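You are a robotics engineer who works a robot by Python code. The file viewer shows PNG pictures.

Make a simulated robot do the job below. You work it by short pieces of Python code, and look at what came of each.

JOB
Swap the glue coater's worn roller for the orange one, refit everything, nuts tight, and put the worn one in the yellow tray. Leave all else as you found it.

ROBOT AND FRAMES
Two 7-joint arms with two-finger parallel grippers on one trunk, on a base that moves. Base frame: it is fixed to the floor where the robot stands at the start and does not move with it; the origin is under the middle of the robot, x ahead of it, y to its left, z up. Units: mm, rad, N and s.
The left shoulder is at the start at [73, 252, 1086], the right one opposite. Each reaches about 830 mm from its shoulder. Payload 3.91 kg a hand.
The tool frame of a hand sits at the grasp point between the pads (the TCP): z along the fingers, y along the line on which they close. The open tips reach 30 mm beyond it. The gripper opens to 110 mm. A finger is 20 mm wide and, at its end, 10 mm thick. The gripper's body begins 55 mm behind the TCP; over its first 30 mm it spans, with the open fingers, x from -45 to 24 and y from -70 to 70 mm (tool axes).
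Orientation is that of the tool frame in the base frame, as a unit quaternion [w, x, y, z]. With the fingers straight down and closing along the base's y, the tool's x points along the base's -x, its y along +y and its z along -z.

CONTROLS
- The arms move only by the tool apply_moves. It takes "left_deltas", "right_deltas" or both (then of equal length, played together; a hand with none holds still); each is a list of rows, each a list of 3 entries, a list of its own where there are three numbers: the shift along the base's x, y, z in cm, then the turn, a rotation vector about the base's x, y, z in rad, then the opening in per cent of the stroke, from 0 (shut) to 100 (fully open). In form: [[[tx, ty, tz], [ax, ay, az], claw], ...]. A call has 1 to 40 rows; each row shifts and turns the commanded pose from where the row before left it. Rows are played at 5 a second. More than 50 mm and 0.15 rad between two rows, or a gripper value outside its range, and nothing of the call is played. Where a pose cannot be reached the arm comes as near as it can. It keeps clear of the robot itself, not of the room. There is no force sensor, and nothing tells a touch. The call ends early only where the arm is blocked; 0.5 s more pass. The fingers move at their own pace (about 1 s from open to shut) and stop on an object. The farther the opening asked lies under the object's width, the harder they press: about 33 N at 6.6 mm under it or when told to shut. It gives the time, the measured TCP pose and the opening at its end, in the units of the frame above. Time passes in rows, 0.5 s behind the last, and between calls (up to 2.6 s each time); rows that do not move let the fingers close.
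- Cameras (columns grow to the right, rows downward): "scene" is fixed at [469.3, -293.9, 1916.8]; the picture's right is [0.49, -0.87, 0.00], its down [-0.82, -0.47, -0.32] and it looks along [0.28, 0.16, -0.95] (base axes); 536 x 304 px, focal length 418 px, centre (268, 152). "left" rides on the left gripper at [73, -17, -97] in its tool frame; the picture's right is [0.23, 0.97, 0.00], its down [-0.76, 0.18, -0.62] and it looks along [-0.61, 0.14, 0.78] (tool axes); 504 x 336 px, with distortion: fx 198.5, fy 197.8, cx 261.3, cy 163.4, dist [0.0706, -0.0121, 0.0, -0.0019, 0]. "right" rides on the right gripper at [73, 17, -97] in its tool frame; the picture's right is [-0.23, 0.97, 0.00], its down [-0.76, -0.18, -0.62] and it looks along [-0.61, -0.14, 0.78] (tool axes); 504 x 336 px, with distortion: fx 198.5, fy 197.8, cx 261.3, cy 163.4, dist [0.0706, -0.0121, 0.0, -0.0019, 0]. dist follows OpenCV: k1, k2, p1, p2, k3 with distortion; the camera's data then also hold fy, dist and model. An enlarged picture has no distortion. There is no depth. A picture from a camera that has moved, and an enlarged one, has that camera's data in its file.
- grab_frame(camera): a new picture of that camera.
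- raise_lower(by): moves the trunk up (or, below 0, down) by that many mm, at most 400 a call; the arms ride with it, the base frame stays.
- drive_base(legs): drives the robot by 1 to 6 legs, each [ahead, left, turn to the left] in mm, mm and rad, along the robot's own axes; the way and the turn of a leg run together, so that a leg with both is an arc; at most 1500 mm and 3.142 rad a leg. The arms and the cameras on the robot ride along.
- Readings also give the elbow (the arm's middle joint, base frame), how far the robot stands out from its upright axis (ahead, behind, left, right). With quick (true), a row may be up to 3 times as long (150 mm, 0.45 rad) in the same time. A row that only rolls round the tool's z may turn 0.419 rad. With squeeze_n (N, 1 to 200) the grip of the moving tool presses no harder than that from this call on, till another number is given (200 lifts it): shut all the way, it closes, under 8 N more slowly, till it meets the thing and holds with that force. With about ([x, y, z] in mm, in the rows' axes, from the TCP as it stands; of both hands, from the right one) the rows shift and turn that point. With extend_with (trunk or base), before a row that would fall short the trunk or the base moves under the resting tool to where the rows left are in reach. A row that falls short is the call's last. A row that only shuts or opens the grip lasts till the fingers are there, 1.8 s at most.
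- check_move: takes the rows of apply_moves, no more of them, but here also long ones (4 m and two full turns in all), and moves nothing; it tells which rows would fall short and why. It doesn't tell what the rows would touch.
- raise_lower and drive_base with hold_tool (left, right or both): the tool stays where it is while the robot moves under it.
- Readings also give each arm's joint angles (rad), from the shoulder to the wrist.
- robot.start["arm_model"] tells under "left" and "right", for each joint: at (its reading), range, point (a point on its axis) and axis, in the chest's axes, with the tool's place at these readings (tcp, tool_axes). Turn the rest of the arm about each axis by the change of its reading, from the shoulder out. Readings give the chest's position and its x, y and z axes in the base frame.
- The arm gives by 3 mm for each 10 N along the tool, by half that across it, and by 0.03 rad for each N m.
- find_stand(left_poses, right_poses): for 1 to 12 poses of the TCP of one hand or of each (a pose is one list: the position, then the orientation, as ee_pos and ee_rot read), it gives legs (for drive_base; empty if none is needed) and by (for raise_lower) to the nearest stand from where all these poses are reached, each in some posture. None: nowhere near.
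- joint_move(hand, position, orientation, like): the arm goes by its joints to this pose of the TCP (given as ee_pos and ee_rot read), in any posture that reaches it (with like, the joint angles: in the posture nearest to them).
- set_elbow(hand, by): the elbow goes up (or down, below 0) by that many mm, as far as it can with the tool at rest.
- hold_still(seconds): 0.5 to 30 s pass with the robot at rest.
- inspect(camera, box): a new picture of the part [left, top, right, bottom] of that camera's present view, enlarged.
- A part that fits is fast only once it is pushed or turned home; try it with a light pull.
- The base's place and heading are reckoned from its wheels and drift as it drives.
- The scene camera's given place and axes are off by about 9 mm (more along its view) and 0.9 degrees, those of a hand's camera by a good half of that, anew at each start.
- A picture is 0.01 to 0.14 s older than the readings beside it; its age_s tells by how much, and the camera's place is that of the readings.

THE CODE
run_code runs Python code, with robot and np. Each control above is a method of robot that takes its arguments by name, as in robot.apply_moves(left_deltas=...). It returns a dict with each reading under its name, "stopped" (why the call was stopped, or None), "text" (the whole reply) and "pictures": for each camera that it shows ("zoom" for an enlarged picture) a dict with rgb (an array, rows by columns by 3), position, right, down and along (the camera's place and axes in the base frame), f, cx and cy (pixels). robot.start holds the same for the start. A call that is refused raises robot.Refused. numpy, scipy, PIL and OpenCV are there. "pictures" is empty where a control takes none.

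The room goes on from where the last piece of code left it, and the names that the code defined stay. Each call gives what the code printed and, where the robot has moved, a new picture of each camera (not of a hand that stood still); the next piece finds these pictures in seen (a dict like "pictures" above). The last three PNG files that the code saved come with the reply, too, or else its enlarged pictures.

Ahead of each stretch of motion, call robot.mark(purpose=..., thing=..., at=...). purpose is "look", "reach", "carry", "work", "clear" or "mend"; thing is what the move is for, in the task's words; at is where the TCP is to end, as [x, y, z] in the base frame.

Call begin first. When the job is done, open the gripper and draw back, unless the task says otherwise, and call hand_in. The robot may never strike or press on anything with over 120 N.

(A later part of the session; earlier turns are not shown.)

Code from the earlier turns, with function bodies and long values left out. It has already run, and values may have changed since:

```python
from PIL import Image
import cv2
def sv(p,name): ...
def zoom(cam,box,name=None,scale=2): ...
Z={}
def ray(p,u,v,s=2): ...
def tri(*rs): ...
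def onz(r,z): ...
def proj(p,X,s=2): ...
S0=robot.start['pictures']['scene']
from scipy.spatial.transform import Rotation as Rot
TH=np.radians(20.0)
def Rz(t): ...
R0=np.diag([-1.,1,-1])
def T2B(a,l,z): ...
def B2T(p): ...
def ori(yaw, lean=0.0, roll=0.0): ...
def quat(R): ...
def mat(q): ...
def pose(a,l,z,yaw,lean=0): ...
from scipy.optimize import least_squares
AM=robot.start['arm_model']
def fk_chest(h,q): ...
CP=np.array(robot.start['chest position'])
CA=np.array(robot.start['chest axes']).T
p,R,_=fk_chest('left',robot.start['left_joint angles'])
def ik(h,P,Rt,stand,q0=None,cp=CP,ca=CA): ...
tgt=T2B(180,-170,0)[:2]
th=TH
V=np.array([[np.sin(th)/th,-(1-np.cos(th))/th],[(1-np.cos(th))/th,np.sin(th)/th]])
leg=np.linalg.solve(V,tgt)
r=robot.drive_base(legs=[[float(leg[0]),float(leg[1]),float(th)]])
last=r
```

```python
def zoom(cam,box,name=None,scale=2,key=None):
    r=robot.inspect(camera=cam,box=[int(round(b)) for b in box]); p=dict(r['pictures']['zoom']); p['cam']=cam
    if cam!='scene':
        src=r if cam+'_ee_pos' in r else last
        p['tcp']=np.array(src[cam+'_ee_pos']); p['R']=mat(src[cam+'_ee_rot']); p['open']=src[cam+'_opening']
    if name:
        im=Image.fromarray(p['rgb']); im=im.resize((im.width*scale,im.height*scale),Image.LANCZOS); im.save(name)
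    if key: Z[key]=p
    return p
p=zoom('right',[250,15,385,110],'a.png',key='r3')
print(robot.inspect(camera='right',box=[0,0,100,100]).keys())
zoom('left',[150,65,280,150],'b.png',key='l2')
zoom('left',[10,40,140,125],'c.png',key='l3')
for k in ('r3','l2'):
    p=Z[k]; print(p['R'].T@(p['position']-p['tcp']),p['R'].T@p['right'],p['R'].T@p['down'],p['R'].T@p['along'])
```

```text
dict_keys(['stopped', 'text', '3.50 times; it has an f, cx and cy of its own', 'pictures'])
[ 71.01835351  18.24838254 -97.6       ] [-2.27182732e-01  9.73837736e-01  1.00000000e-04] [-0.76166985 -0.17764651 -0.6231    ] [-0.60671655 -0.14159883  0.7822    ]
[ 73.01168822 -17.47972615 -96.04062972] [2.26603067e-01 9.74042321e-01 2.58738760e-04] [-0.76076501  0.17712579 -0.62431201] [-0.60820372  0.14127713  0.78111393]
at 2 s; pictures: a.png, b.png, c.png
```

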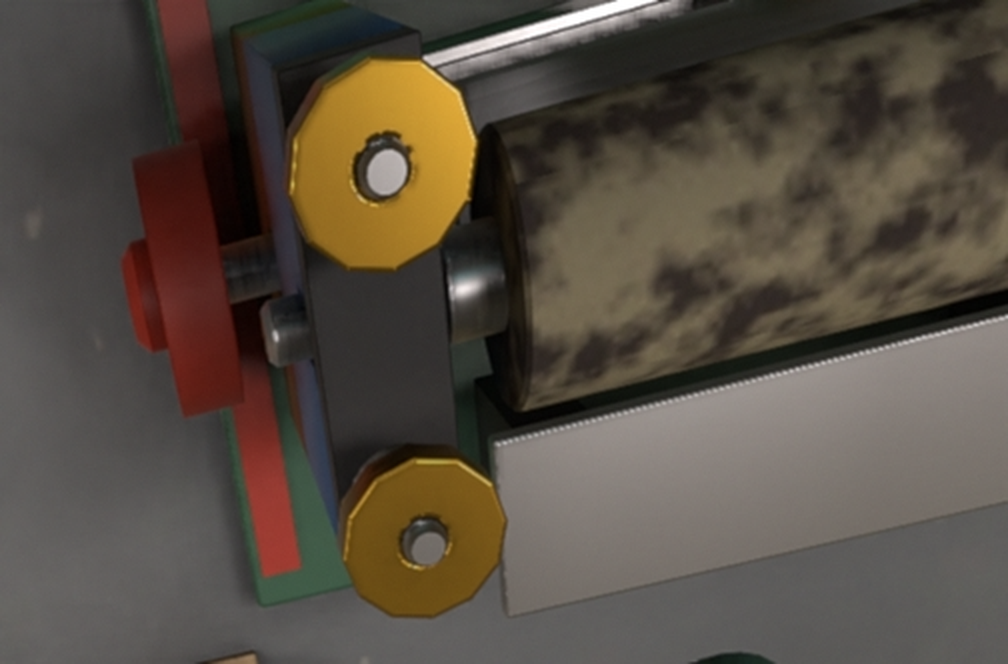

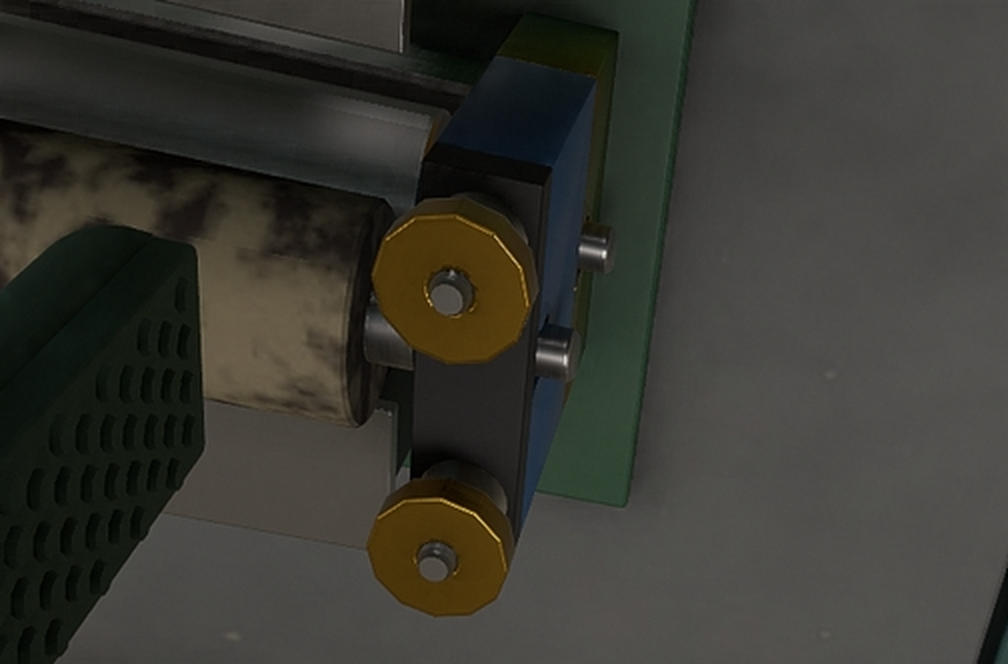

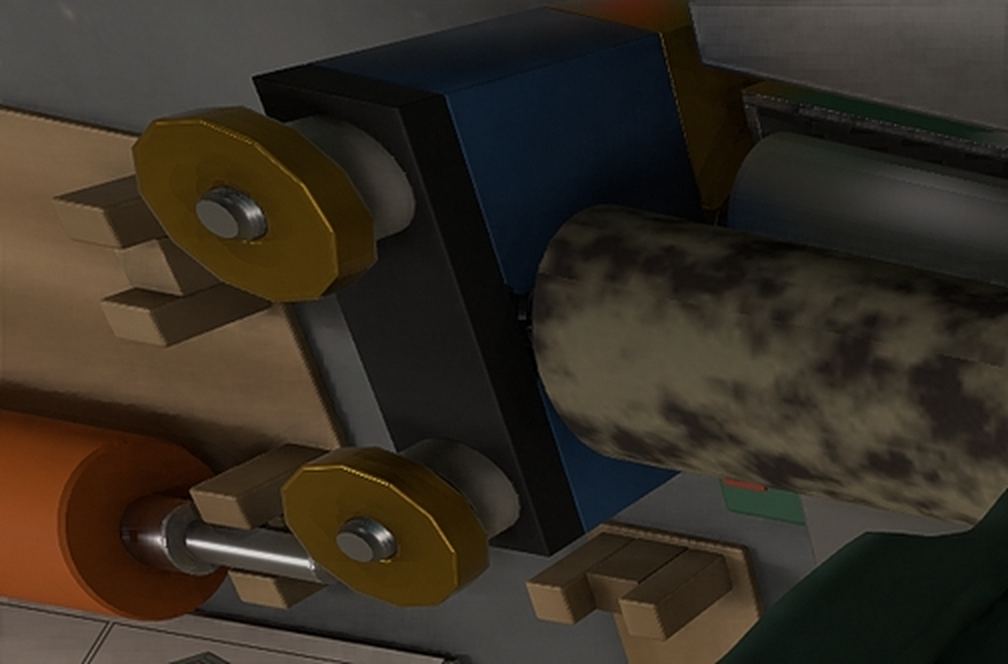

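```python
for h in ('left','right'):
    for nm,rr,pp in (('start',robot.start,robot.start['pictures'][h]),('drive',last,last['pictures'][h]),('seen',last,seen[h])):
        R=mat(rr[h+'_ee_rot']); print(h,nm,pp['position'],rr[h+'_ee_pos'],(R.T@(pp['position']-np.array(rr[h+'_ee_pos']))).round(1), pp['along'])
    p,R,_=fk_chest(h,last[h+'_joint angles']); print('fk',np.array(last['chest axes']).T@p+np.array(last['chest position']))
print(Z['r3']['position'],Z['l2']['position'])
zoom('right',[420,0,504,70],'a.png',key='r4')
zoom('right',[105,70,255,170],'b.png',key='r5')
zoom('right',[255,95,490,200],'c.png',key='r6')
```

```text
Traceback (most recent call last):
  File "code12", line 3, in <module>
    for nm,rr,pp in (('start',robot.start,robot.start['pictures'][h]),('drive',last,last['pictures'][h]),('seen',last,seen[h])):
                                                                                    ~~~~~~~~~~~~~~~~^^^
KeyError: 'left'
at 2 s; pictures: none, as the robot has not moved
```

```python
for h in ('left','right'):
    for nm,rr,pp in (('start',robot.start,robot.start['pictures'][h]),('seen',last,seen[h])):
        R=mat(rr[h+'_ee_rot']); print(h,nm,pp['position'],rr[h+'_ee_pos'],(R.T@(pp['position']-np.array(rr[h+'_ee_pos']))).round(1), pp['along'])
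    p,R,_=fk_chest(h,last[h+'_joint angles']); print('fk',np.array(last['chest axes']).T@p+np.array(last['chest position']))
print(Z['r3']['position'],Z['l2']['position'])
print(robot.grab_frame(camera='left')['text'])
zoom('right',[420,0,504,70],'a.png',key='r4')
zoom('right',[105,70,255,170],'b.png',key='r5')
zoom('right',[255,95,490,200],'c.png',key='r6')
```

```text
left start [ 311.7  181.1 1290.9] [384.1, 199.7, 1192.7] [ 72.4 -18.8 -98.2] [ 0.6074  0.1412 -0.7817]
left seen [ 453.9  174.4 1290.9] [516.7, 215.4, 1194.8] [ 73.  -17.5 -96. ] [ 0.5246  0.3375 -0.7816]
fk [ 515.56695036  216.12619578 1193.14197405]
right start [ 409.3 -109.  1266.8] [481.7, -126.3, 1166.9] [ 72.4  17.2 -99.9] [ 0.6054 -0.1421 -0.7831]
right seen [ 645.8  -65.1 1266. ] [718.8, -58.2, 1168.4] [ 71.   18.2 -97.6] [ 0.6188  0.0724 -0.7822]
fk [ 719.37494419  -57.2967946  1167.92897232]
[ 645.8  -65.1 1266. ] [ 453.9  174.4 1290.9]
taken
at 2 s; pictures: a.png, b.png, c.png
```

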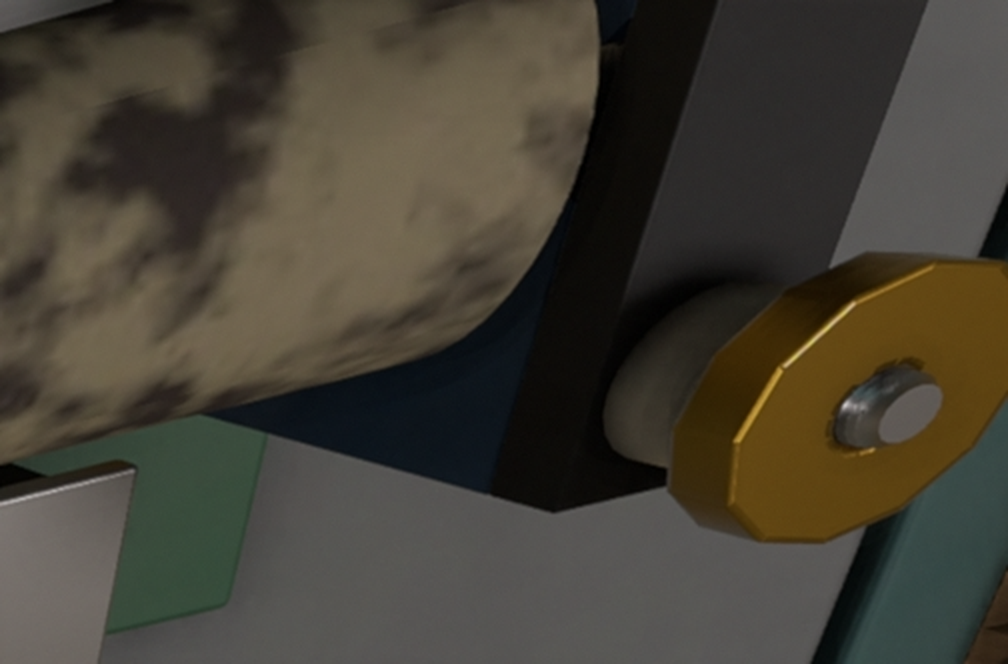

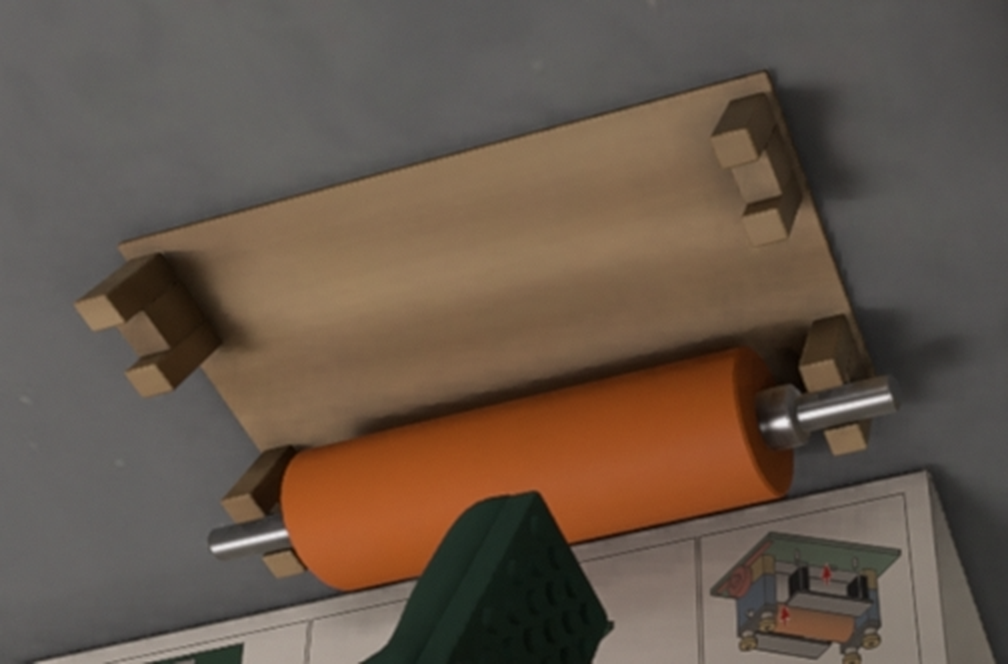

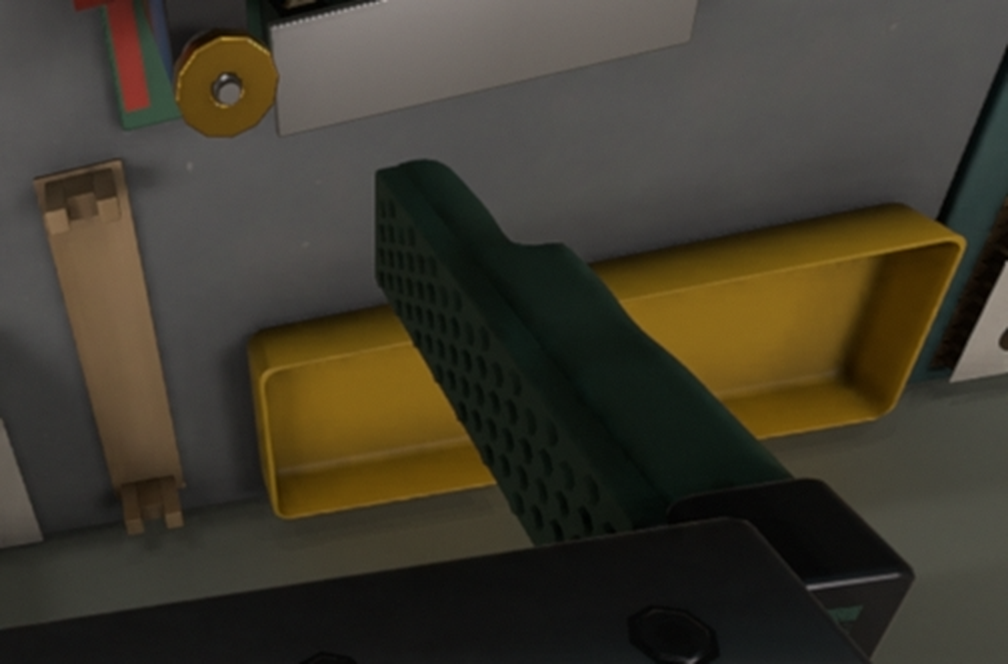

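```python
zoom('right',[140,125,224,181],'a.png',key='rfa')
zoom('right',[305,95,389,151],'b.png',key='rfb')
zoom('left',[130,80,214,136],'c.png',key='lfa')
```

```text
at 2 s; pictures: a.png, b.png, c.png
```

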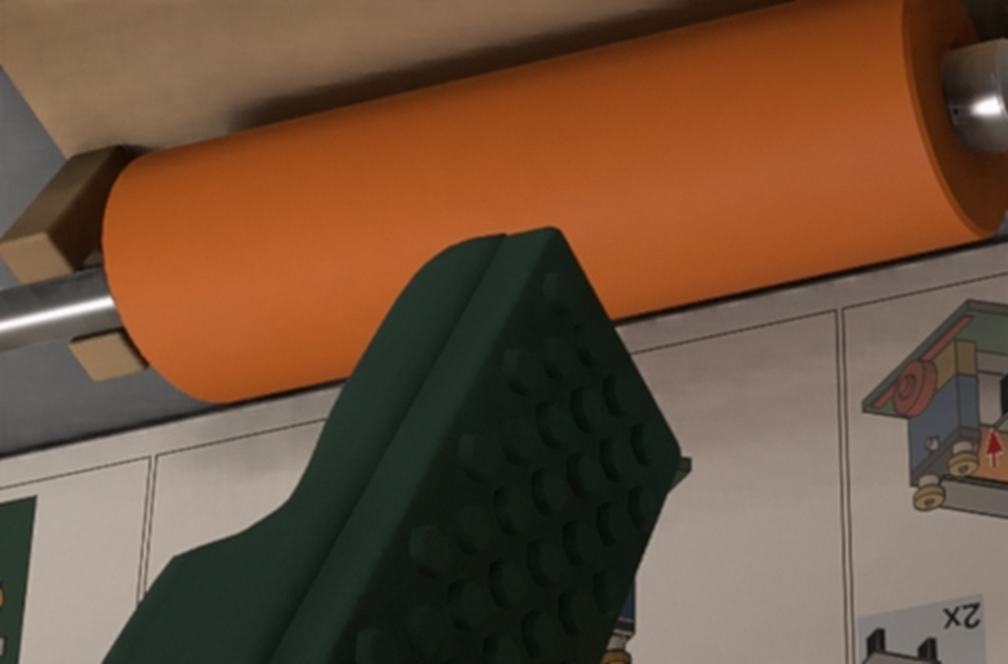

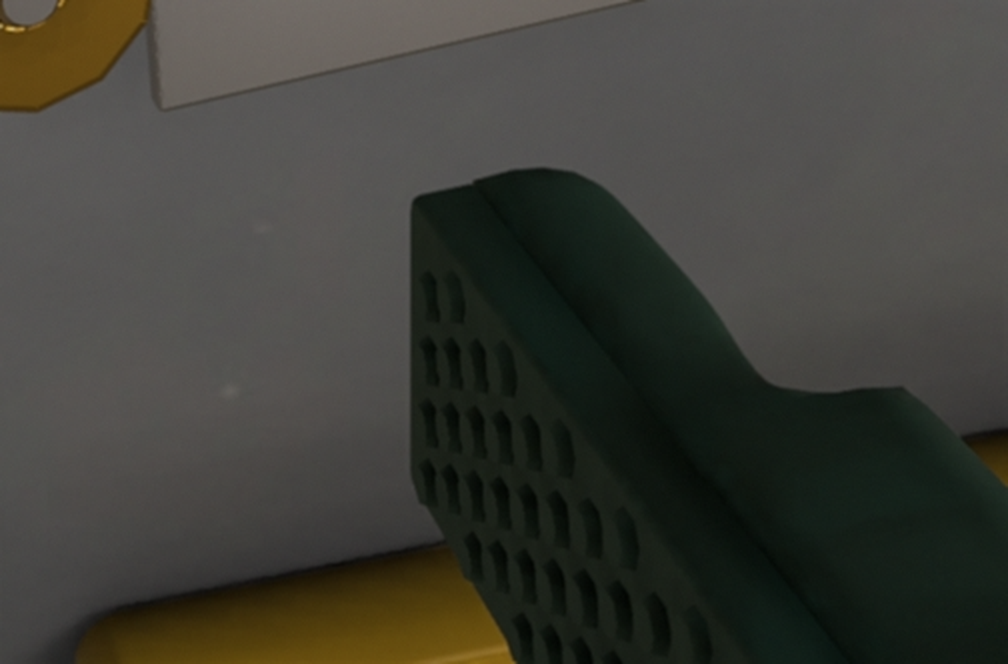

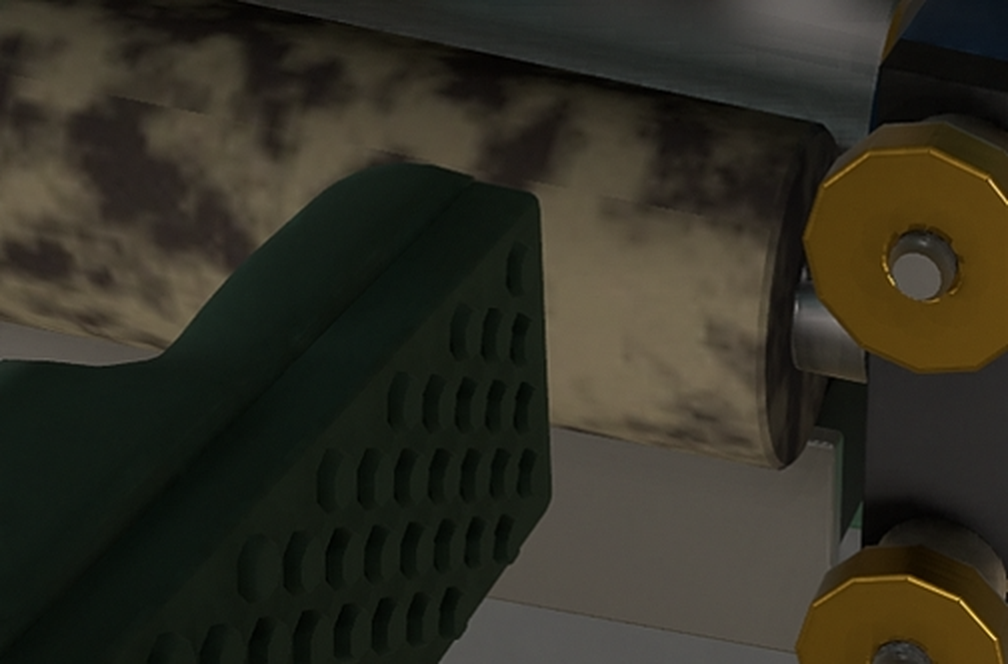

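```python
zoom('left',[295,115,379,171],'a.png',key='lfb')
zoom('left',[190,90,330,200],'b.png',key='l4')
```

```text
at 2 s; pictures: a.png, b.png
```

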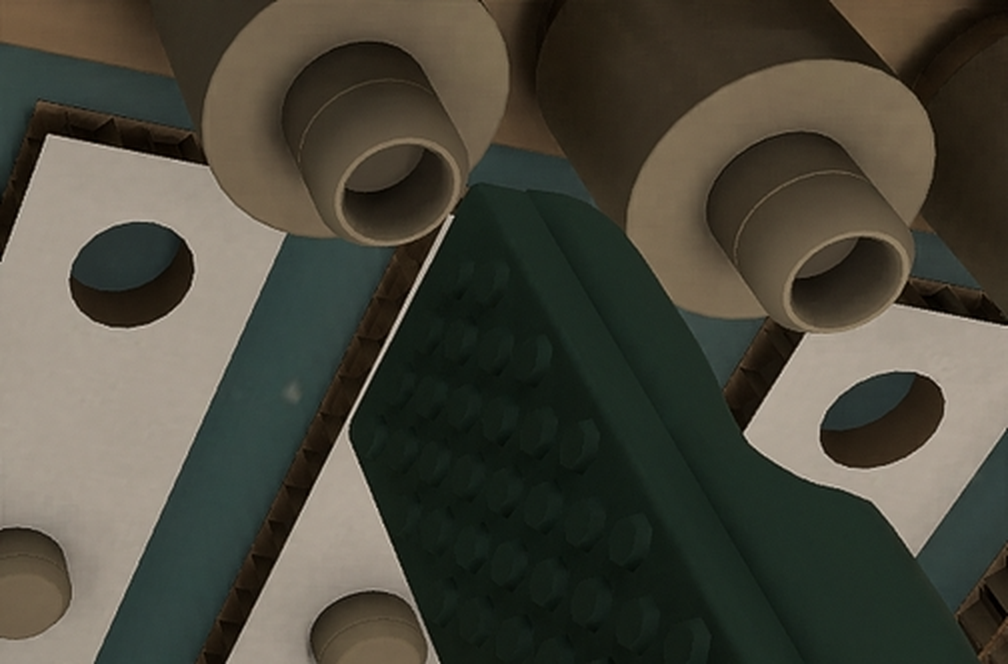

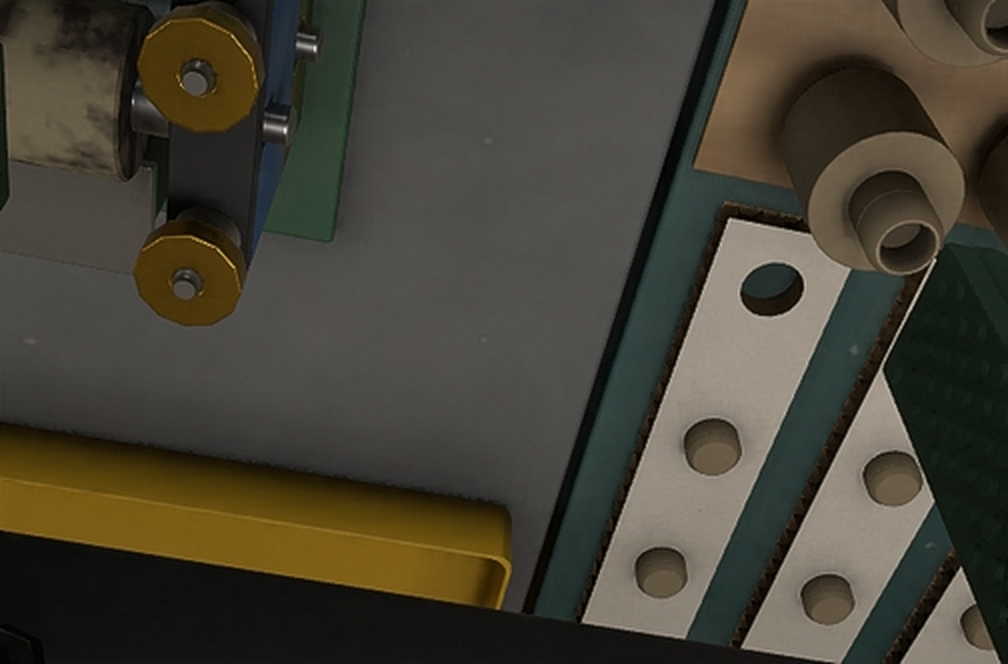

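```python
MOUNT={'left':np.array([73,-17,-97.]),'right':np.array([73,17,-97.])}
def camM(p): return np.array([p['right'],p['down'],p['along']],float).T
def orth(M):
    u,s,vt=np.linalg.svd(M); return u@vt
MROT={'left':orth(Z['l2']['R'].T@camM(Z['l2'])),'right':orth(Z['r3']['R'].T@camM(Z['r3']))}
# symmetric nominal mount
Sy=np.diag([1,-1,1.]); Sx=np.diag([-1,1,1.])
MROT['left']=orth((MROT['left']+Sy@MROT['right']@Sx)/2); MROT['right']=Sy@MROT['left']@Sx
print(MROT['left'].round(4))
def toolpose(p):
    R=orth(camM(p))@MROT[p['cam']].T
    return np.array(p['position'])-R@MOUNT[p['cam']],R
PRE={'s1','s2','s3','s4','s5','r1','r2','l1'}
OBS=[]  # (key, point, u, v)
def ob(key,**kw):
    for n,(u,v) in kw.items(): OBS.append((key,n,u,v))
ob('s1',LN=(318,299),LF=(381,93),bLno=(301,378),bLni=(385,391),blueLni=(467,473),blkLno=(431,505),sp1=(294,221))
ob('s2',RN=(484,322),RF=(532,112),sp2=(782,476),sp3=(770,374),redFi=(678,135),redFo=(711,139),bRno=(533,408))
ob('r1',LN=(840,296),LF=(826,503),bLno=(781,156),bLni=(650,214),blueLni=(417,101),blkLno=(410,7),sp1=(686,106),bLfi=(661,495))
ob('r2',RN=(535,454),RF=(617,603),sp2=(187,237),sp3=(254,288),bRno=(429,355),bRni=(525,314))
ob('l1',LN=(630,537),bLno=(674,435),bLni=(599,438),blueLni=(635,304),blkLno=(709,239),sp1=(922,379),sp4=(980,535))
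ob('r3',RN=(388,173),RF=(428,547),sp2=(33,223),sp3=(98,340),redFo=(264,576),redFi=(301,570),bRno=(279,72),bRni=(420,32))
ob('l2',LN=(447,298),LF=(433,567),bLno=(545,186),bLni=(422,163),sp1=(830,374),sp4=(825,634),blueLni=(497,56),blkLno=(618,32))
ob('l3',RN=(217,217),RF=(355,546),bRno=(252,77),bRni=(400,107))
ob('r4',LF=(910,414),bLfi=(555,513))
FOBS=[('rfa',1,-1,556,228),('rfa',-1,-1,682,460),('rfb',1,1,412,199),('rfb',-1,1,411,481),('lfa',1,-1,539,195),('lfa',-1,-1,552,503),('lfb',1,1,473,182),('lfb',-1,1,347,430)]
CAL={'left':np.zeros(6),'right':np.zeros(6),'scene':np.zeros(6),'odo':np.zeros(3),'fin':np.array([10,0,30.])}
def corr(p,cal=None,pre=False,dp=None):
    cal=cal or CAL; c=cal[p['cam']]; M=orth(camM(p)); o=np.array(p['position'],float)+M@c[:3]; M=M@Rot.from_rotvec(c[3:]).as_matrix()
    if dp is not None: o=o+dp[:3]; M=Rot.from_rotvec(dp[3:]).as_matrix()@M
    if pre or p['cam']=='scene':
        Ro=Rz(cal['odo'][2]); c0=np.array([223,-105,0.]); o=Ro@(o-c0)+c0+np.r_[cal['odo'][:2],0]; M=Ro@M
    q=dict(p); q['position']=o; q['right'],q['down'],q['along']=M.T; return q
for k in ('s1','s2','s3','s4','s5'): Z[k]['cam']='scene'
Z['r1']['cam']=Z['r2']['cam']='right'; Z['l1']['cam']='left'
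PT={}
def BA(verbose=True):
    global CAL
    names=sorted({o[1] for o in OBS})
    for n in names:
        if n not in PT: PT[n]=tri(*[ray(corr(Z[k],pre=k in PRE),u,v) for k,m,u,v in OBS if m==n])[0]
    keys=sorted({o[0] for o in OBS})
    grp={k:(Z[k]['cam'],tuple(np.round(Z[k]['position'],1))) for k in keys}; gl=sorted(set(grp.values()))
    def unpack(x):
        cal={'left':x[0:6],'right':x[6:12],'scene':x[12:18],'odo':x[18:21],'fin':x[21:24]}
        pts={n:x[24+3*i:27+3*i] for i,n in enumerate(names)}
        b=24+3*len(names); dps={g:x[b+6*i:b+6*i+6] for i,g in enumerate(gl)}
        return cal,pts,dps
    def f(x,detail=False):
        cal,pts,dps=unpack(x); cs={k:corr(Z[k],cal,k in PRE,dps[grp[k]]) for k in keys}; res=[]
        for k,n,u,v in OBS: res+=list((proj(cs[k],pts[n])-[u,v])/2.0)
        for k,sx,sy,u,v in FOBS:
            t,R=toolpose(Z[k]); w,dy,zt=cal['fin']
            res+=list((proj(corr(Z[k],cal),t+R@np.array([sx*w,sy*(Z[k]['open']/2+dy),zt]))-[u,v])/4.0)
        if detail: return np.array(res).reshape(-1,2)
        for h in ('left','right'): res+=list(cal[h]/np.array([3,3,3,.007,.007,.007]))
        res+=list(cal['scene']/np.array([6,6,10,.012,.012,.012]))+list(cal['odo']/np.array([5,5,.01]))+list((cal['fin']-[10,0,30])/np.array([1.5,.7,.7]))
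        for g in gl: res+=list(dps[g]/np.array([.25,.25,.25,.0006,.0006,.0006]))
        return np.array(res)
    x0=np.r_[CAL['left'],CAL['right'],CAL['scene'],CAL['odo'],CAL['fin'],np.concatenate([PT[n] for n in names]),np.zeros(6*len(gl))]
    s=least_squares(f,x0,x_scale='jac',loss='soft_l1',f_scale=2.0,max_nfev=30)
    cal,pts,dps=unpack(s.x); CAL={k:v.copy() for k,v in cal.items()}; PT.update({k:v.copy() for k,v in pts.items()})
    sd=np.sqrt(np.diag(np.linalg.inv(s.jac.T@s.jac)))
    if verbose:
        print('cost',s.cost)
        for k,v in CAL.items(): print(k,v.round(4))
        for i,n in enumerate(names): print(n,B2T(pts[n]).round(1),sd[24+3*i:27+3*i].round(1))
        d=f(s.x,True)
        for o,e in zip(OBS+FOBS,d):
            if np.linalg.norm(e)>2: print('res',o,e.round(1))
        print('pose dev',{g[0][0]+str(i):dps[g][:3].round(2).tolist() for i,g in enumerate(gl)})
BA()
```

```text
[[ 2.269e-01 -7.613e-01 -6.075e-01]
 [ 9.739e-01  1.774e-01  1.414e-01]
 [ 1.000e-04 -6.237e-01  7.816e-01]]
cost 23.69601196578484
left [ 4.2458e+00  5.1893e+00  2.5621e+00 -4.1000e-03 -7.0000e-03  2.1000e-03]
right [-8.4900e-01 -2.8475e+00 -1.8045e+00  3.8000e-03  1.8000e-03  6.2000e-03]
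scene [-3.2292e+00 -5.5933e+00  8.8398e+00  1.0400e-02 -3.0000e-03 -6.8000e-03]
odo [-0.0605 -0.5902  0.0025]
fin [ 9.5698  0.1061 30.0021]
LF [ 680.7  -36.8 1010.2] [1.2 0.8 2.1]
LN [ 620.4  -37.4 1010.5] [1.  0.6 2. ]
RF [ 682.2 -246.4 1009.3] [1.1 0.5 2. ]
RN [ 622.4 -246.8 1009.5] [1.  0.5 2. ]
bLfi [695.1 -47.4 979.2] [1.3 1.2 2.4]
bLni [607.4 -48.9 979.8] [1.1 0.7 2.1]
bLno [607.1 -25.4 980. ] [1.1 0.7 2.2]
bRni [ 608.9 -235.   979.5] [1.  0.6 2. ]
bRno [ 609.  -258.4  979.7] [1.  0.5 2.1]
blkLno [607.  -25.7 863.9] [1.3 0.9 2.8]
blueLni [607.6 -48.6 904.2] [1.2 0.8 2.5]
redFi [ 738.3 -261.7  860.9] [3.2 2.2 9. ]
redFo [ 738.2 -272.1  860.7] [3.  1.9 7.9]
sp1 [691.9  47.2 851.6] [1.7 1.4 3.3]
sp2 [ 638.2 -313.8  850.7] [1.4 0.9 2.9]
sp3 [ 668.7 -304.1  851.5] [1.5 0.9 3. ]
sp4 [781.6  64.4 855.2] [3.8 2.1 5.8]
pose dev {'l0': [-0.06, -0.11, -0.01], 'l1': [0.07, 0.17, 0.09], 'r2': [0.05, 0.1, -0.02], 'r3': [-0.07, -0.17, -0.06], 's4': [0.01, 0.01, -0.0]}
at 2 s; pictures: none, as the robot has not moved
```

```python
from scipy.spatial import ConvexHull
def projN(p,X):
    X=np.asarray(X,float)-p['position']; w=X@p['along']
    return np.c_[X@p['right']/w*p['f']+p['cx'],X@p['down']/w*p['f']+p['cy']]
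def nutmask(p):
    hsv=cv2.cvtColor(cv2.GaussianBlur(p['rgb'],(3,3),0),cv2.COLOR_RGB2HSV)
    return ((hsv[...,0]>=10)&(hsv[...,0]<=30)&(hsv[...,1]>150)&(hsv[...,2]>22)).astype(np.uint8)
def nutedge(p,X):
    m=nutmask(p); m=cv2.morphologyEx(m,cv2.MORPH_CLOSE,np.ones((5,5)))
    cs,_=cv2.findContours(m,cv2.RETR_EXTERNAL,cv2.CHAIN_APPROX_NONE)
    uv=projN(p,[X])[0]
    c=max([c for c in cs if len(c)>40],key=lambda c:cv2.pointPolygonTest(c,(float(uv[0]),float(uv[1])),True))
    e=c[:,0,:].astype(float)+0.5; H,W=m.shape
    return e[(e[:,0]>2)&(e[:,0]<W-2)&(e[:,1]>2)&(e[:,1]<H-2)][::2]
def prism(c,r,h,ph,n=12,R=np.eye(3),ch=0.6):
    t=ph+np.arange(n)*2*np.pi/n
    ring=lambda r,z: np.c_[r*np.cos(t),r*np.sin(t),np.full(n,z)]
    return np.vstack([ring(r-ch,0),ring(r,-ch),ring(r,-h+ch),ring(r-ch,-h)])@R.T+c
def hulld(uv,e):
    eq=ConvexHull(uv).equations; return (e@eq[:,:2].T+eq[:,2]).max(1)+0.5
def draw(p,hulls=(),pts=(),name='a.png',s=2):
    im=cv2.resize(p['rgb'],None,fx=s,fy=s,interpolation=cv2.INTER_CUBIC).copy()
    for X in hulls:
        uv=projN(p,X)*s-0.5; hh=uv[ConvexHull(uv).vertices]; cv2.polylines(im,[(hh*16).astype(np.int32)],True,(0,255,0),1,cv2.LINE_AA,4)
    for X in pts:
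        uv=projN(p,[X])[0]*s-0.5; cv2.drawMarker(im,(int(round(uv[0])),int(round(uv[1]))),(255,0,255),cv2.MARKER_CROSS,11,1)
    if name: Image.fromarray(im).save(name)
    return im
NUT={}
for n,ks in dict(LN=['l2','r1','l1'],LF=['l2','r4'],RN=['r3','l3','r2'],RF=['r3','l3']).items():
    cs=[corr(Z[k],pre=k in PRE) for k in ks]; es=[nutedge(c,PT[n]-[0,0,5]) for c in cs]
    best=None
    for ph in (0,.17,.35):
        def f(x): return np.concatenate([hulld(projN(c,prism(PT[n]+[x[4],x[5],x[0]],x[1],x[2],x[3])),e) for c,e in zip(cs,es)])
        s=least_squares(f,[-5,18,10,ph+TH,0,0],loss='cauchy',f_scale=1.0)
        if best is None or s.cost<best.cost: best=s
    x=best.x; NUT[n]=x; print(n,'dz,r,h',x[:3].round(2),'phase deg',round(np.degrees(x[3]-TH)%30,1),x[4:].round(2),round(best.cost/len(best.fun),2))
pr=lambda n: prism(PT[n]+[NUT[n][4],NUT[n][5],NUT[n][0]],*NUT[n][1:4])
draw(corr(Z['l3']),[pr('RN'),pr('RF')],[PT['RN'],PT['RF']],'a.png'); draw(corr(Z['r1'],pre=True),[pr('LN'),pr('LF')],[PT['LN'],PT['LF']],'b.png');
```

```text
LN dz,r,h [-3.64 14.65  9.58] phase deg 0.8 [ 0.47 -0.19] 0.29
LF dz,r,h [-2.69 14.47 10.36] phase deg 0.9 [ 0.2  -0.12] 0.38
RN dz,r,h [-2.74 14.64 10.11] phase deg 1.0 [0.35 0.48] 0.41
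RF dz,r,h [-2.24 14.43 10.79] phase deg 29.2 [0.01 0.24] 2.15
at 2 s; pictures: a.png, b.png
```

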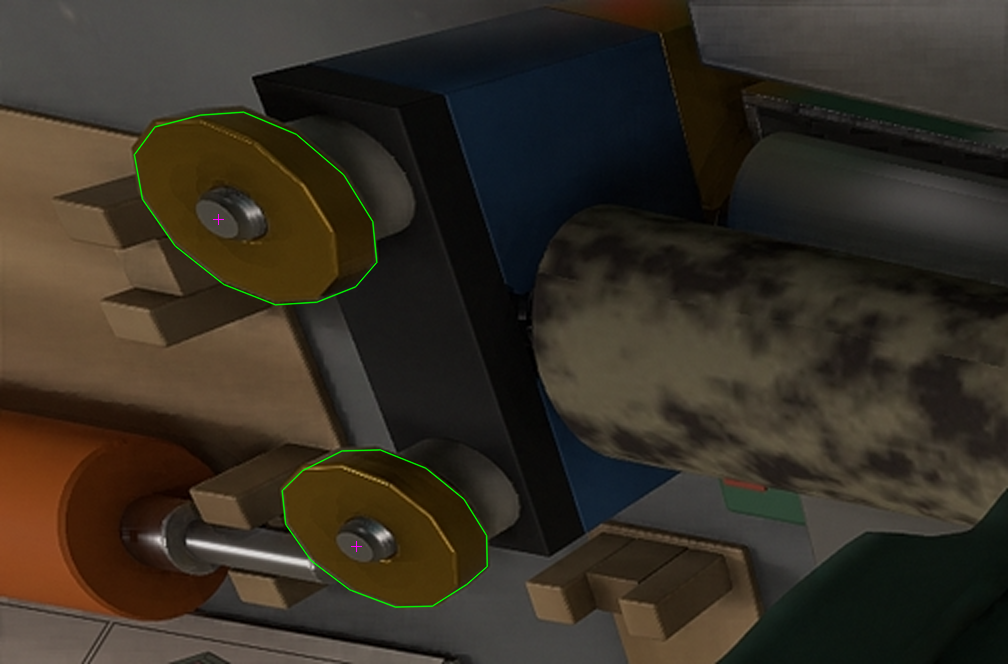

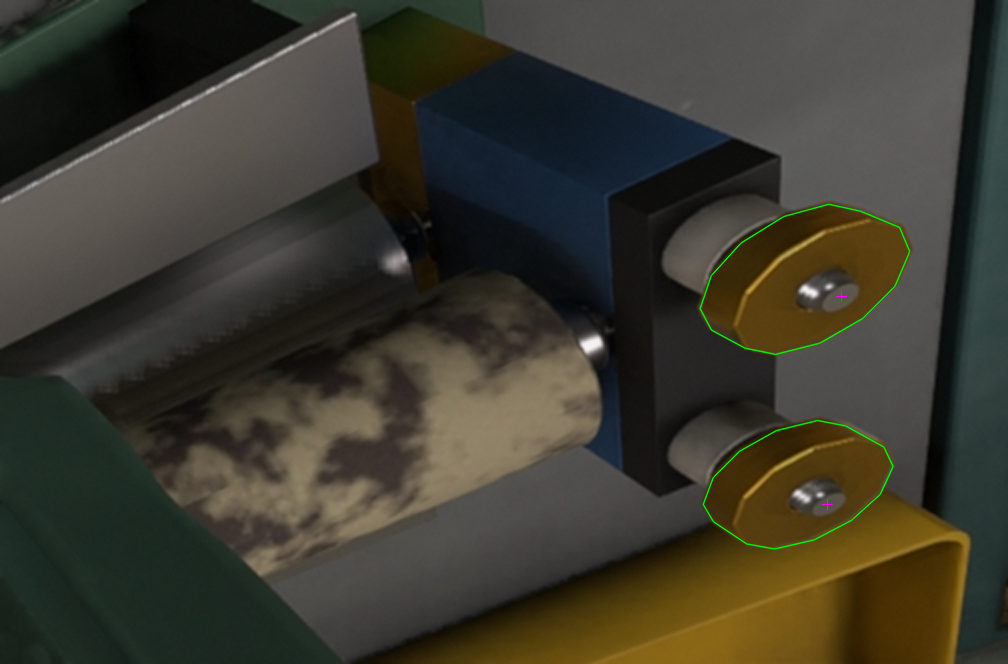

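```python
D=np.radians
def cur(h):
    p=dict(robot.grab_frame(camera=h)['pictures'][h]); p['cam']=h
    return toolpose(p)
def state_of(t,R,yaw_near=0.):
    M=Rz(-TH)@R@R0  # = Rx(roll) Ry(-lean) Rz(yaw)
    ro,le,ya=Rot.from_matrix(M).as_euler('XYZ')
    ya+=2*np.pi*np.round((yaw_near-ya)/(2*np.pi))
    return np.r_[B2T(t),ya,-le,ro]
CMD={}
for h in ('left','right'):
    CMD[h]=np.r_[state_of(*cur(h)),110.]; print(h,CMD[h].round(4))
KEYS=dict(a=0,l=1,z=2,yaw=3,lean=4,roll=5,op=6)
def plan(h,wps,smooth=2.0):
    s=CMD[h].copy(); S=[s.copy()]; T=[0.]
    for w in wps:
        e=s.copy()
        for k,v in w.items():
            if k in KEYS: e[KEYS[k]]=v
            elif k[0]=='d' and k[1:] in KEYS: e[KEYS[k[1:]]]+=v
        ang=np.sqrt(((e-s)[3:6]**2).sum())
        T.append(T[-1]+max(np.linalg.norm((e-s)[:3])/w.get('v',40),ang/w.get('w',0.14),w.get('n',0),1e-3)); S.append(e.copy()); s=e
    S=np.array(S); T=np.array(T); n=int(np.ceil(T[-1]+smooth-1e-6)); T=T*(n-smooth)/T[-1]
    out=[]
    for i in range(1,n+1):
        tt=np.linspace(i-smooth,i,21)
        out.append([np.interp(tt,T,S[:,j]).mean() for j in range(7)])
    out=np.array(out); out[-1]=S[-1]; return out
def rows_of(s0,P):
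    rows=[]; s=s0
    for e in P:
        dp=(T2B(*e[:3])-T2B(*s[:3]))/10; dr=Rot.from_matrix(ori(*e[3:6])@ori(*s[3:6]).T).as_rotvec()
        rows.append([[float(x) for x in dp],[float(x) for x in dr],float(np.clip(e[6]/1.1,0,100))]); s=e
    return rows
LOG=[]
def report(h):
    global last
    m=state_of(*cur(h),CMD[h][3]); e=m-CMD[h][:6]
    ee=state_of(np.array(last[h+'_ee_pos']),mat(last[h+'_ee_rot']),CMD[h][3])
    LOG.append((h,CMD[h].copy(),m,ee,last[h+'_opening']))
    print(h,'at',m[:3].round(1),'yaw %.1f'%np.degrees(m[3]),'err',e[:3].round(2),e[3:].round(4),'ee-cam',(ee-m)[:3].round(1),'open',last[h+'_opening'],'q',last[h+'_joint angles'],'t',last['time_s'])
    return m
def play(Ps,**kw):
    global last
    n=max(len(P) for P in Ps.values())
    Ps={h:np.vstack([P]+[P[-1:]]*(n-len(P))) for h,P in Ps.items()}
    for i in range(0,n,40):
        last=robot.apply_moves(**{h+'_deltas':rows_of(CMD[h],P[i:i+40]) for h,P in Ps.items()},**kw)
        for h,P in Ps.items(): CMD[h]=P[i:i+40][-1].copy()
        if last['stopped']:
            print('STOPPED',last['stopped'],last['text']); raise RuntimeError('stopped')
    return {h:report(h) for h in Ps}
def go(h,*wps,smooth=2.0,**kw):
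    return play({h:plan(h,wps,smooth)},**kw)[h]
def chk(h,*wps,smooth=2.0):
    P=plan(h,wps,smooth); print(len(P),robot.check_move(**{h+'_deltas':rows_of(CMD[h],P[:40])})['text'])
def mark(purpose,thing,a,l,z): robot.mark(purpose=purpose,thing=thing,at=[round(float(x),1) for x in T2B(a,l,z)])
def ST(n): return B2T(PT[n])
def zoomat(h,X,name=None,key=None,w=84):
    p=dict(robot.grab_frame(camera=h)['pictures'][h]); p['cam']=h
    u,v=proj(corr(p),X,1); H,W=p['rgb'].shape[:2]; hh=w*H/W
    u=np.clip(u,w/2,W-w/2); v=np.clip(v,hh/2,H-hh/2)
    return zoom(h,[u-w/2,v-hh/2,u+w/2,v+hh/2],name,key=key)
a,l,z=ST('LN')
w=[dict(a=a,l=l,z=1085,yaw=D(-44.5),lean=0,roll=0,op=46),dict(z=1056,v=20)]
chk('left',*w)
mark('reach','near left nut',a,l,1056)
go('left',*w)
print(last['text'])
p=zoomat('left',PT['LN'],'a.png','l5',w=120); print(proj(corr(p),PT['LN']))
p=zoomat('left',PT['LF'],'b.png','l6'); print(proj(corr(p),PT['LF']))
```

```text
left [ 5.5928420e+02  2.5185600e+01  1.1939039e+03 -3.6000000e-03
  5.0000000e-04 -1.9000000e-03  1.1000000e+02]
right [ 6.5744360e+02 -2.9931270e+02  1.1689378e+03 -3.6000000e-03
 -8.0000000e-04  0.0000000e+00  1.1000000e+02]
9 every row is in reach
left at [ 620.7  -37.6 1055.8] yaw -44.8 err [ 0.36 -0.2  -0.17] [-0.0048 -0.0032  0.0017] ee-cam [-1.  -0.4 -0.3] open 46.1 q [2.449, 0.618, -1.484, 1.894, -1.211, 1.747, -2.597] t 4.6
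time_s: 4.6
left_ee_pos: [595.3, 176.3, 1055.5]
left_ee_rot: [-0.001, 0.215, 0.977, 0.0]
left_opening: 46.1
left_joint angles: [2.449, 0.618, -1.484, 1.894, -1.211, 1.747, -2.597]
left_elbow: [404.4, 413.4, 1182.8]
right_ee_pos: [718.4, -58.1, 1168.8]
right_ee_rot: [0.0, -0.172, 0.985, 0.0]
right_opening: 109.8
right_joint angles: [2.524, 0.45, -1.309, 1.508, -1.19, 2.014, -1.946]
right_elbow: [682.5, -329.2, 1214.9]
left joints allow a turn about the tool's z of: [0.349, -5.76]
trunk travel left (down, up): [-350.0, 164.0]
robot x, y, heading: [223.7, -105.3, 0.348]
stands out: [530.0, 307.0, 484.0, 445.0]
chest position: [275.8, -82.7, 1094.3]
chest axes: [[0.8075, 0.2911, -0.5131], [-0.3391, 0.9407, 0.0], [0.4827, 0.174, 0.8583]]
[503.43661916 328.74445032]
[509.77735735 332.55909966]
at 5 s; pictures: scene, left, a.png, b.png
```

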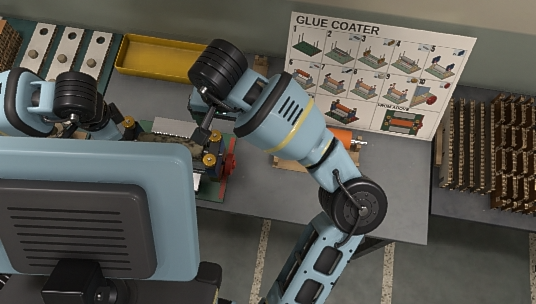

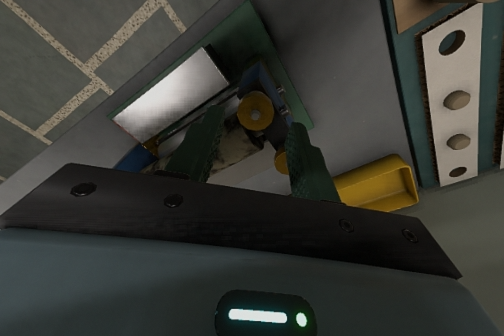

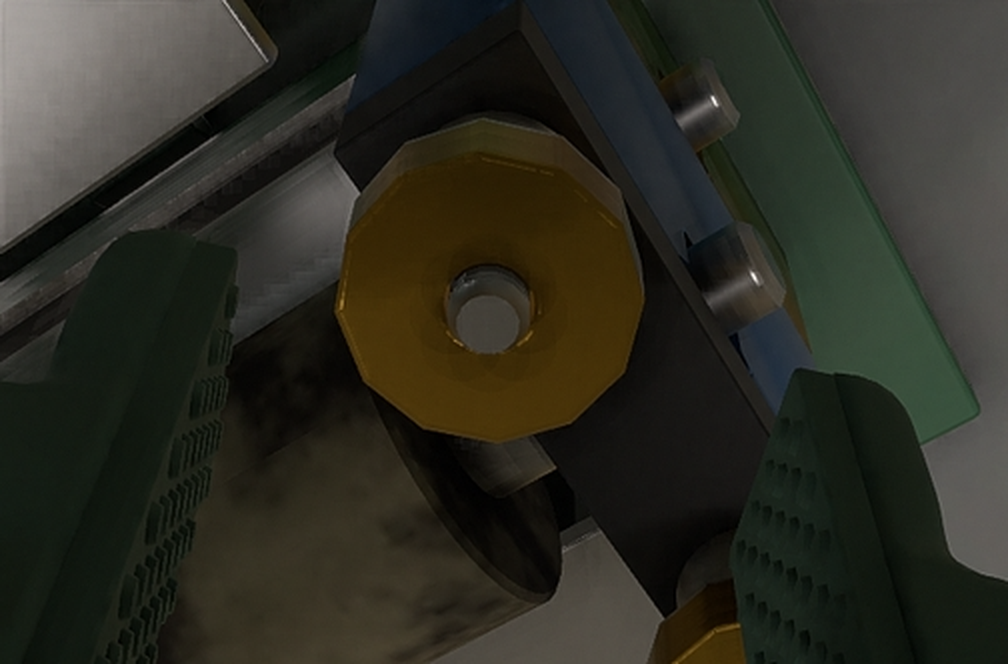

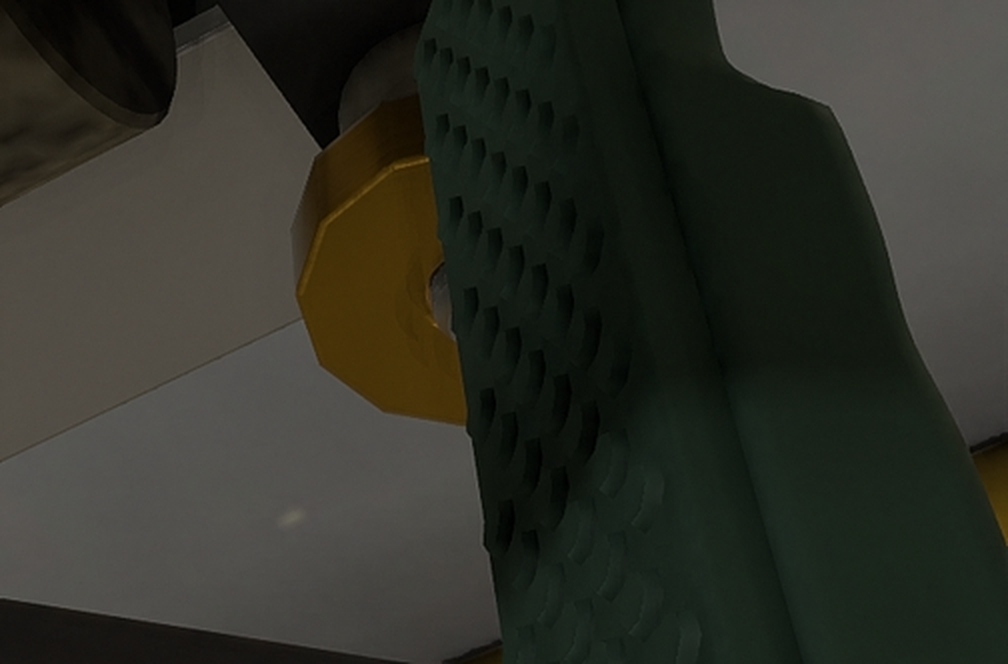

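```python
ob('l5',LN=(487,324),bLno=(519,30),bLni=(335,152))
ob('l6',sp5=(290,518)); ob('l2',sp5=(231,636))
FOBS+=[('l5',1,-1,238,249),('l5',1,1,796,368),('l5',-1,1,731,545)]
BA()
c=corr(Z['l5']); e=nutedge(c,PT['LN']-[0,0,5])
def f(x): return hulld(projN(c,prism(PT['LN']+[0,0,x[0]],x[1],x[2],x[3])),e)
s=least_squares(f,[-4,15,9,TH],loss='cauchy'); print(s.x,np.degrees(s.x[3]-TH))
draw(c,[prism(PT['LN']+[0,0,s.x[0]],*s.x[1:])],[PT['LN']]);
```

```text
cost 28.696010629532516
left [ 4.1986e+00  6.0455e+00  6.3090e-01 -6.0000e-04 -6.2000e-03  2.5000e-03]
right [-1.0489e+00 -2.2246e+00 -3.8586e+00  6.9000e-03  2.9000e-03  5.0000e-03]
scene [-3.1948e+00 -6.8133e+00  8.4765e+00  8.0000e-03 -5.0000e-03 -7.6000e-03]
odo [ 0.5849 -1.4677  0.0025]
fin [ 9.6632  0.9237 30.1751]
LF [ 678.4  -37.  1012.5] [0.7 0.5 1.4]
LN [ 618.4  -37.6 1012.6] [0.6 0.3 1.4]
RF [ 680.3 -246.1 1011.2] [0.7 0.5 1.2]
RN [ 620.6 -246.6 1011.5] [0.6 0.4 1.2]
bLfi [692.7 -47.5 981.5] [0.8 1.  1.7]
bLni [605.2 -49.1 982.1] [0.6 0.4 1.4]
bLno [604.9 -25.8 982.5] [0.6 0.3 1.5]
bRni [ 607.  -234.8  981.7] [0.6 0.5 1.2]
bRno [ 607.1 -258.2  981.8] [0.6 0.5 1.2]
blkLno [604.5 -25.9 866.7] [0.8 0.6 2.1]
blueLni [605.2 -48.7 906.8] [0.7 0.6 1.8]
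redFi [ 735.7 -261.2  863.3] [3.  2.2 8.8]
redFo [ 735.5 -271.6  863.1] [2.7 1.8 7.7]
sp1 [688.9  46.8 854.7] [1.1 1.  2.5]
sp2 [ 636.  -313.3  853. ] [1.  0.9 2.2]
sp3 [ 666.4 -303.6  853.7] [1.1 0.9 2.2]
sp4 [778.5  64.  857.4] [3.6 1.9 5.5]
sp5 [ 829.9 -133.2  848.2] [7.  1.1 7.9]
pose dev {'l0': [-0.02, -0.12, 0.02], 'l1': [0.05, 0.05, 0.05], 'l2': [0.09, 0.17, 0.03], 'r3': [0.02, 0.1, 0.03], 'r4': [-0.15, -0.23, -0.14], 's5': [0.01, 0.01, -0.0]}
[-3.04785134 14.73631035  7.55185946  0.34926979] 0.01168485070228103
at 5 s; pictures: a.png
```

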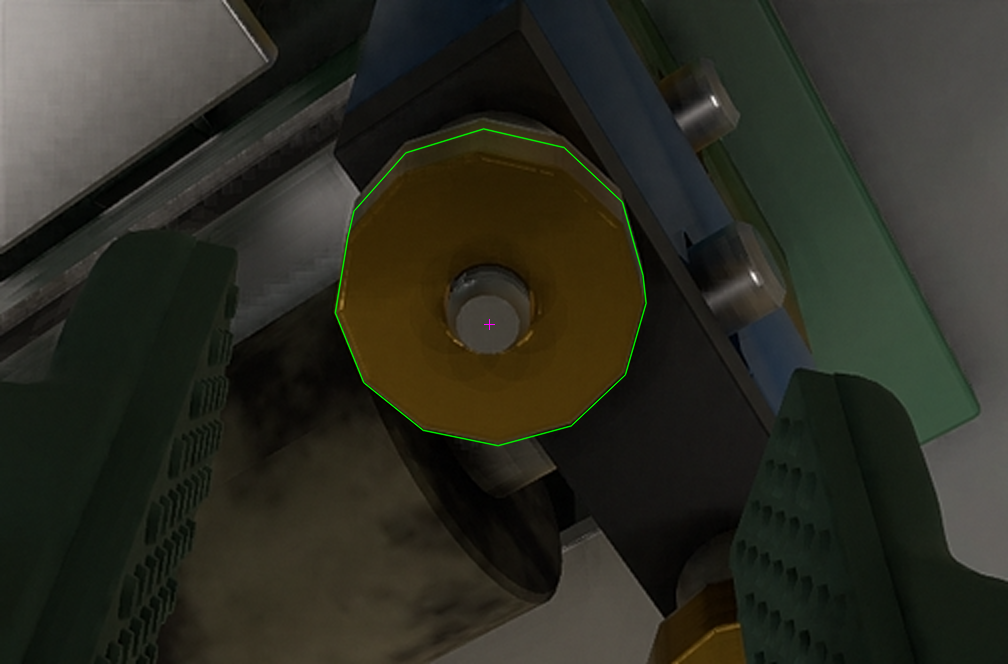

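```python
a,l,z=ST('LN')
mark('reach','near left nut',a,l,1031)
go('left',dict(a=a-0.3,l=l+0.2,z=1031,op=39,v=15))
p=zoomat('left',PT['LN'],'a.png','l7',w=110); print(proj(corr(p),PT['LN']))
```

```text
left at [ 616.9  -36.8 1029.6] yaw -44.6 err [-1.22  0.58 -1.35] [-0.0019 -0.0023  0.0027] ee-cam [1.4 0.7 1.1] open 39.7 q [2.405, 0.634, -1.501, 1.944, -1.255, 1.712, -2.576] t 5.7
[506.97632336 328.6933785 ]
at 6 s; pictures: scene, left, a.png
```

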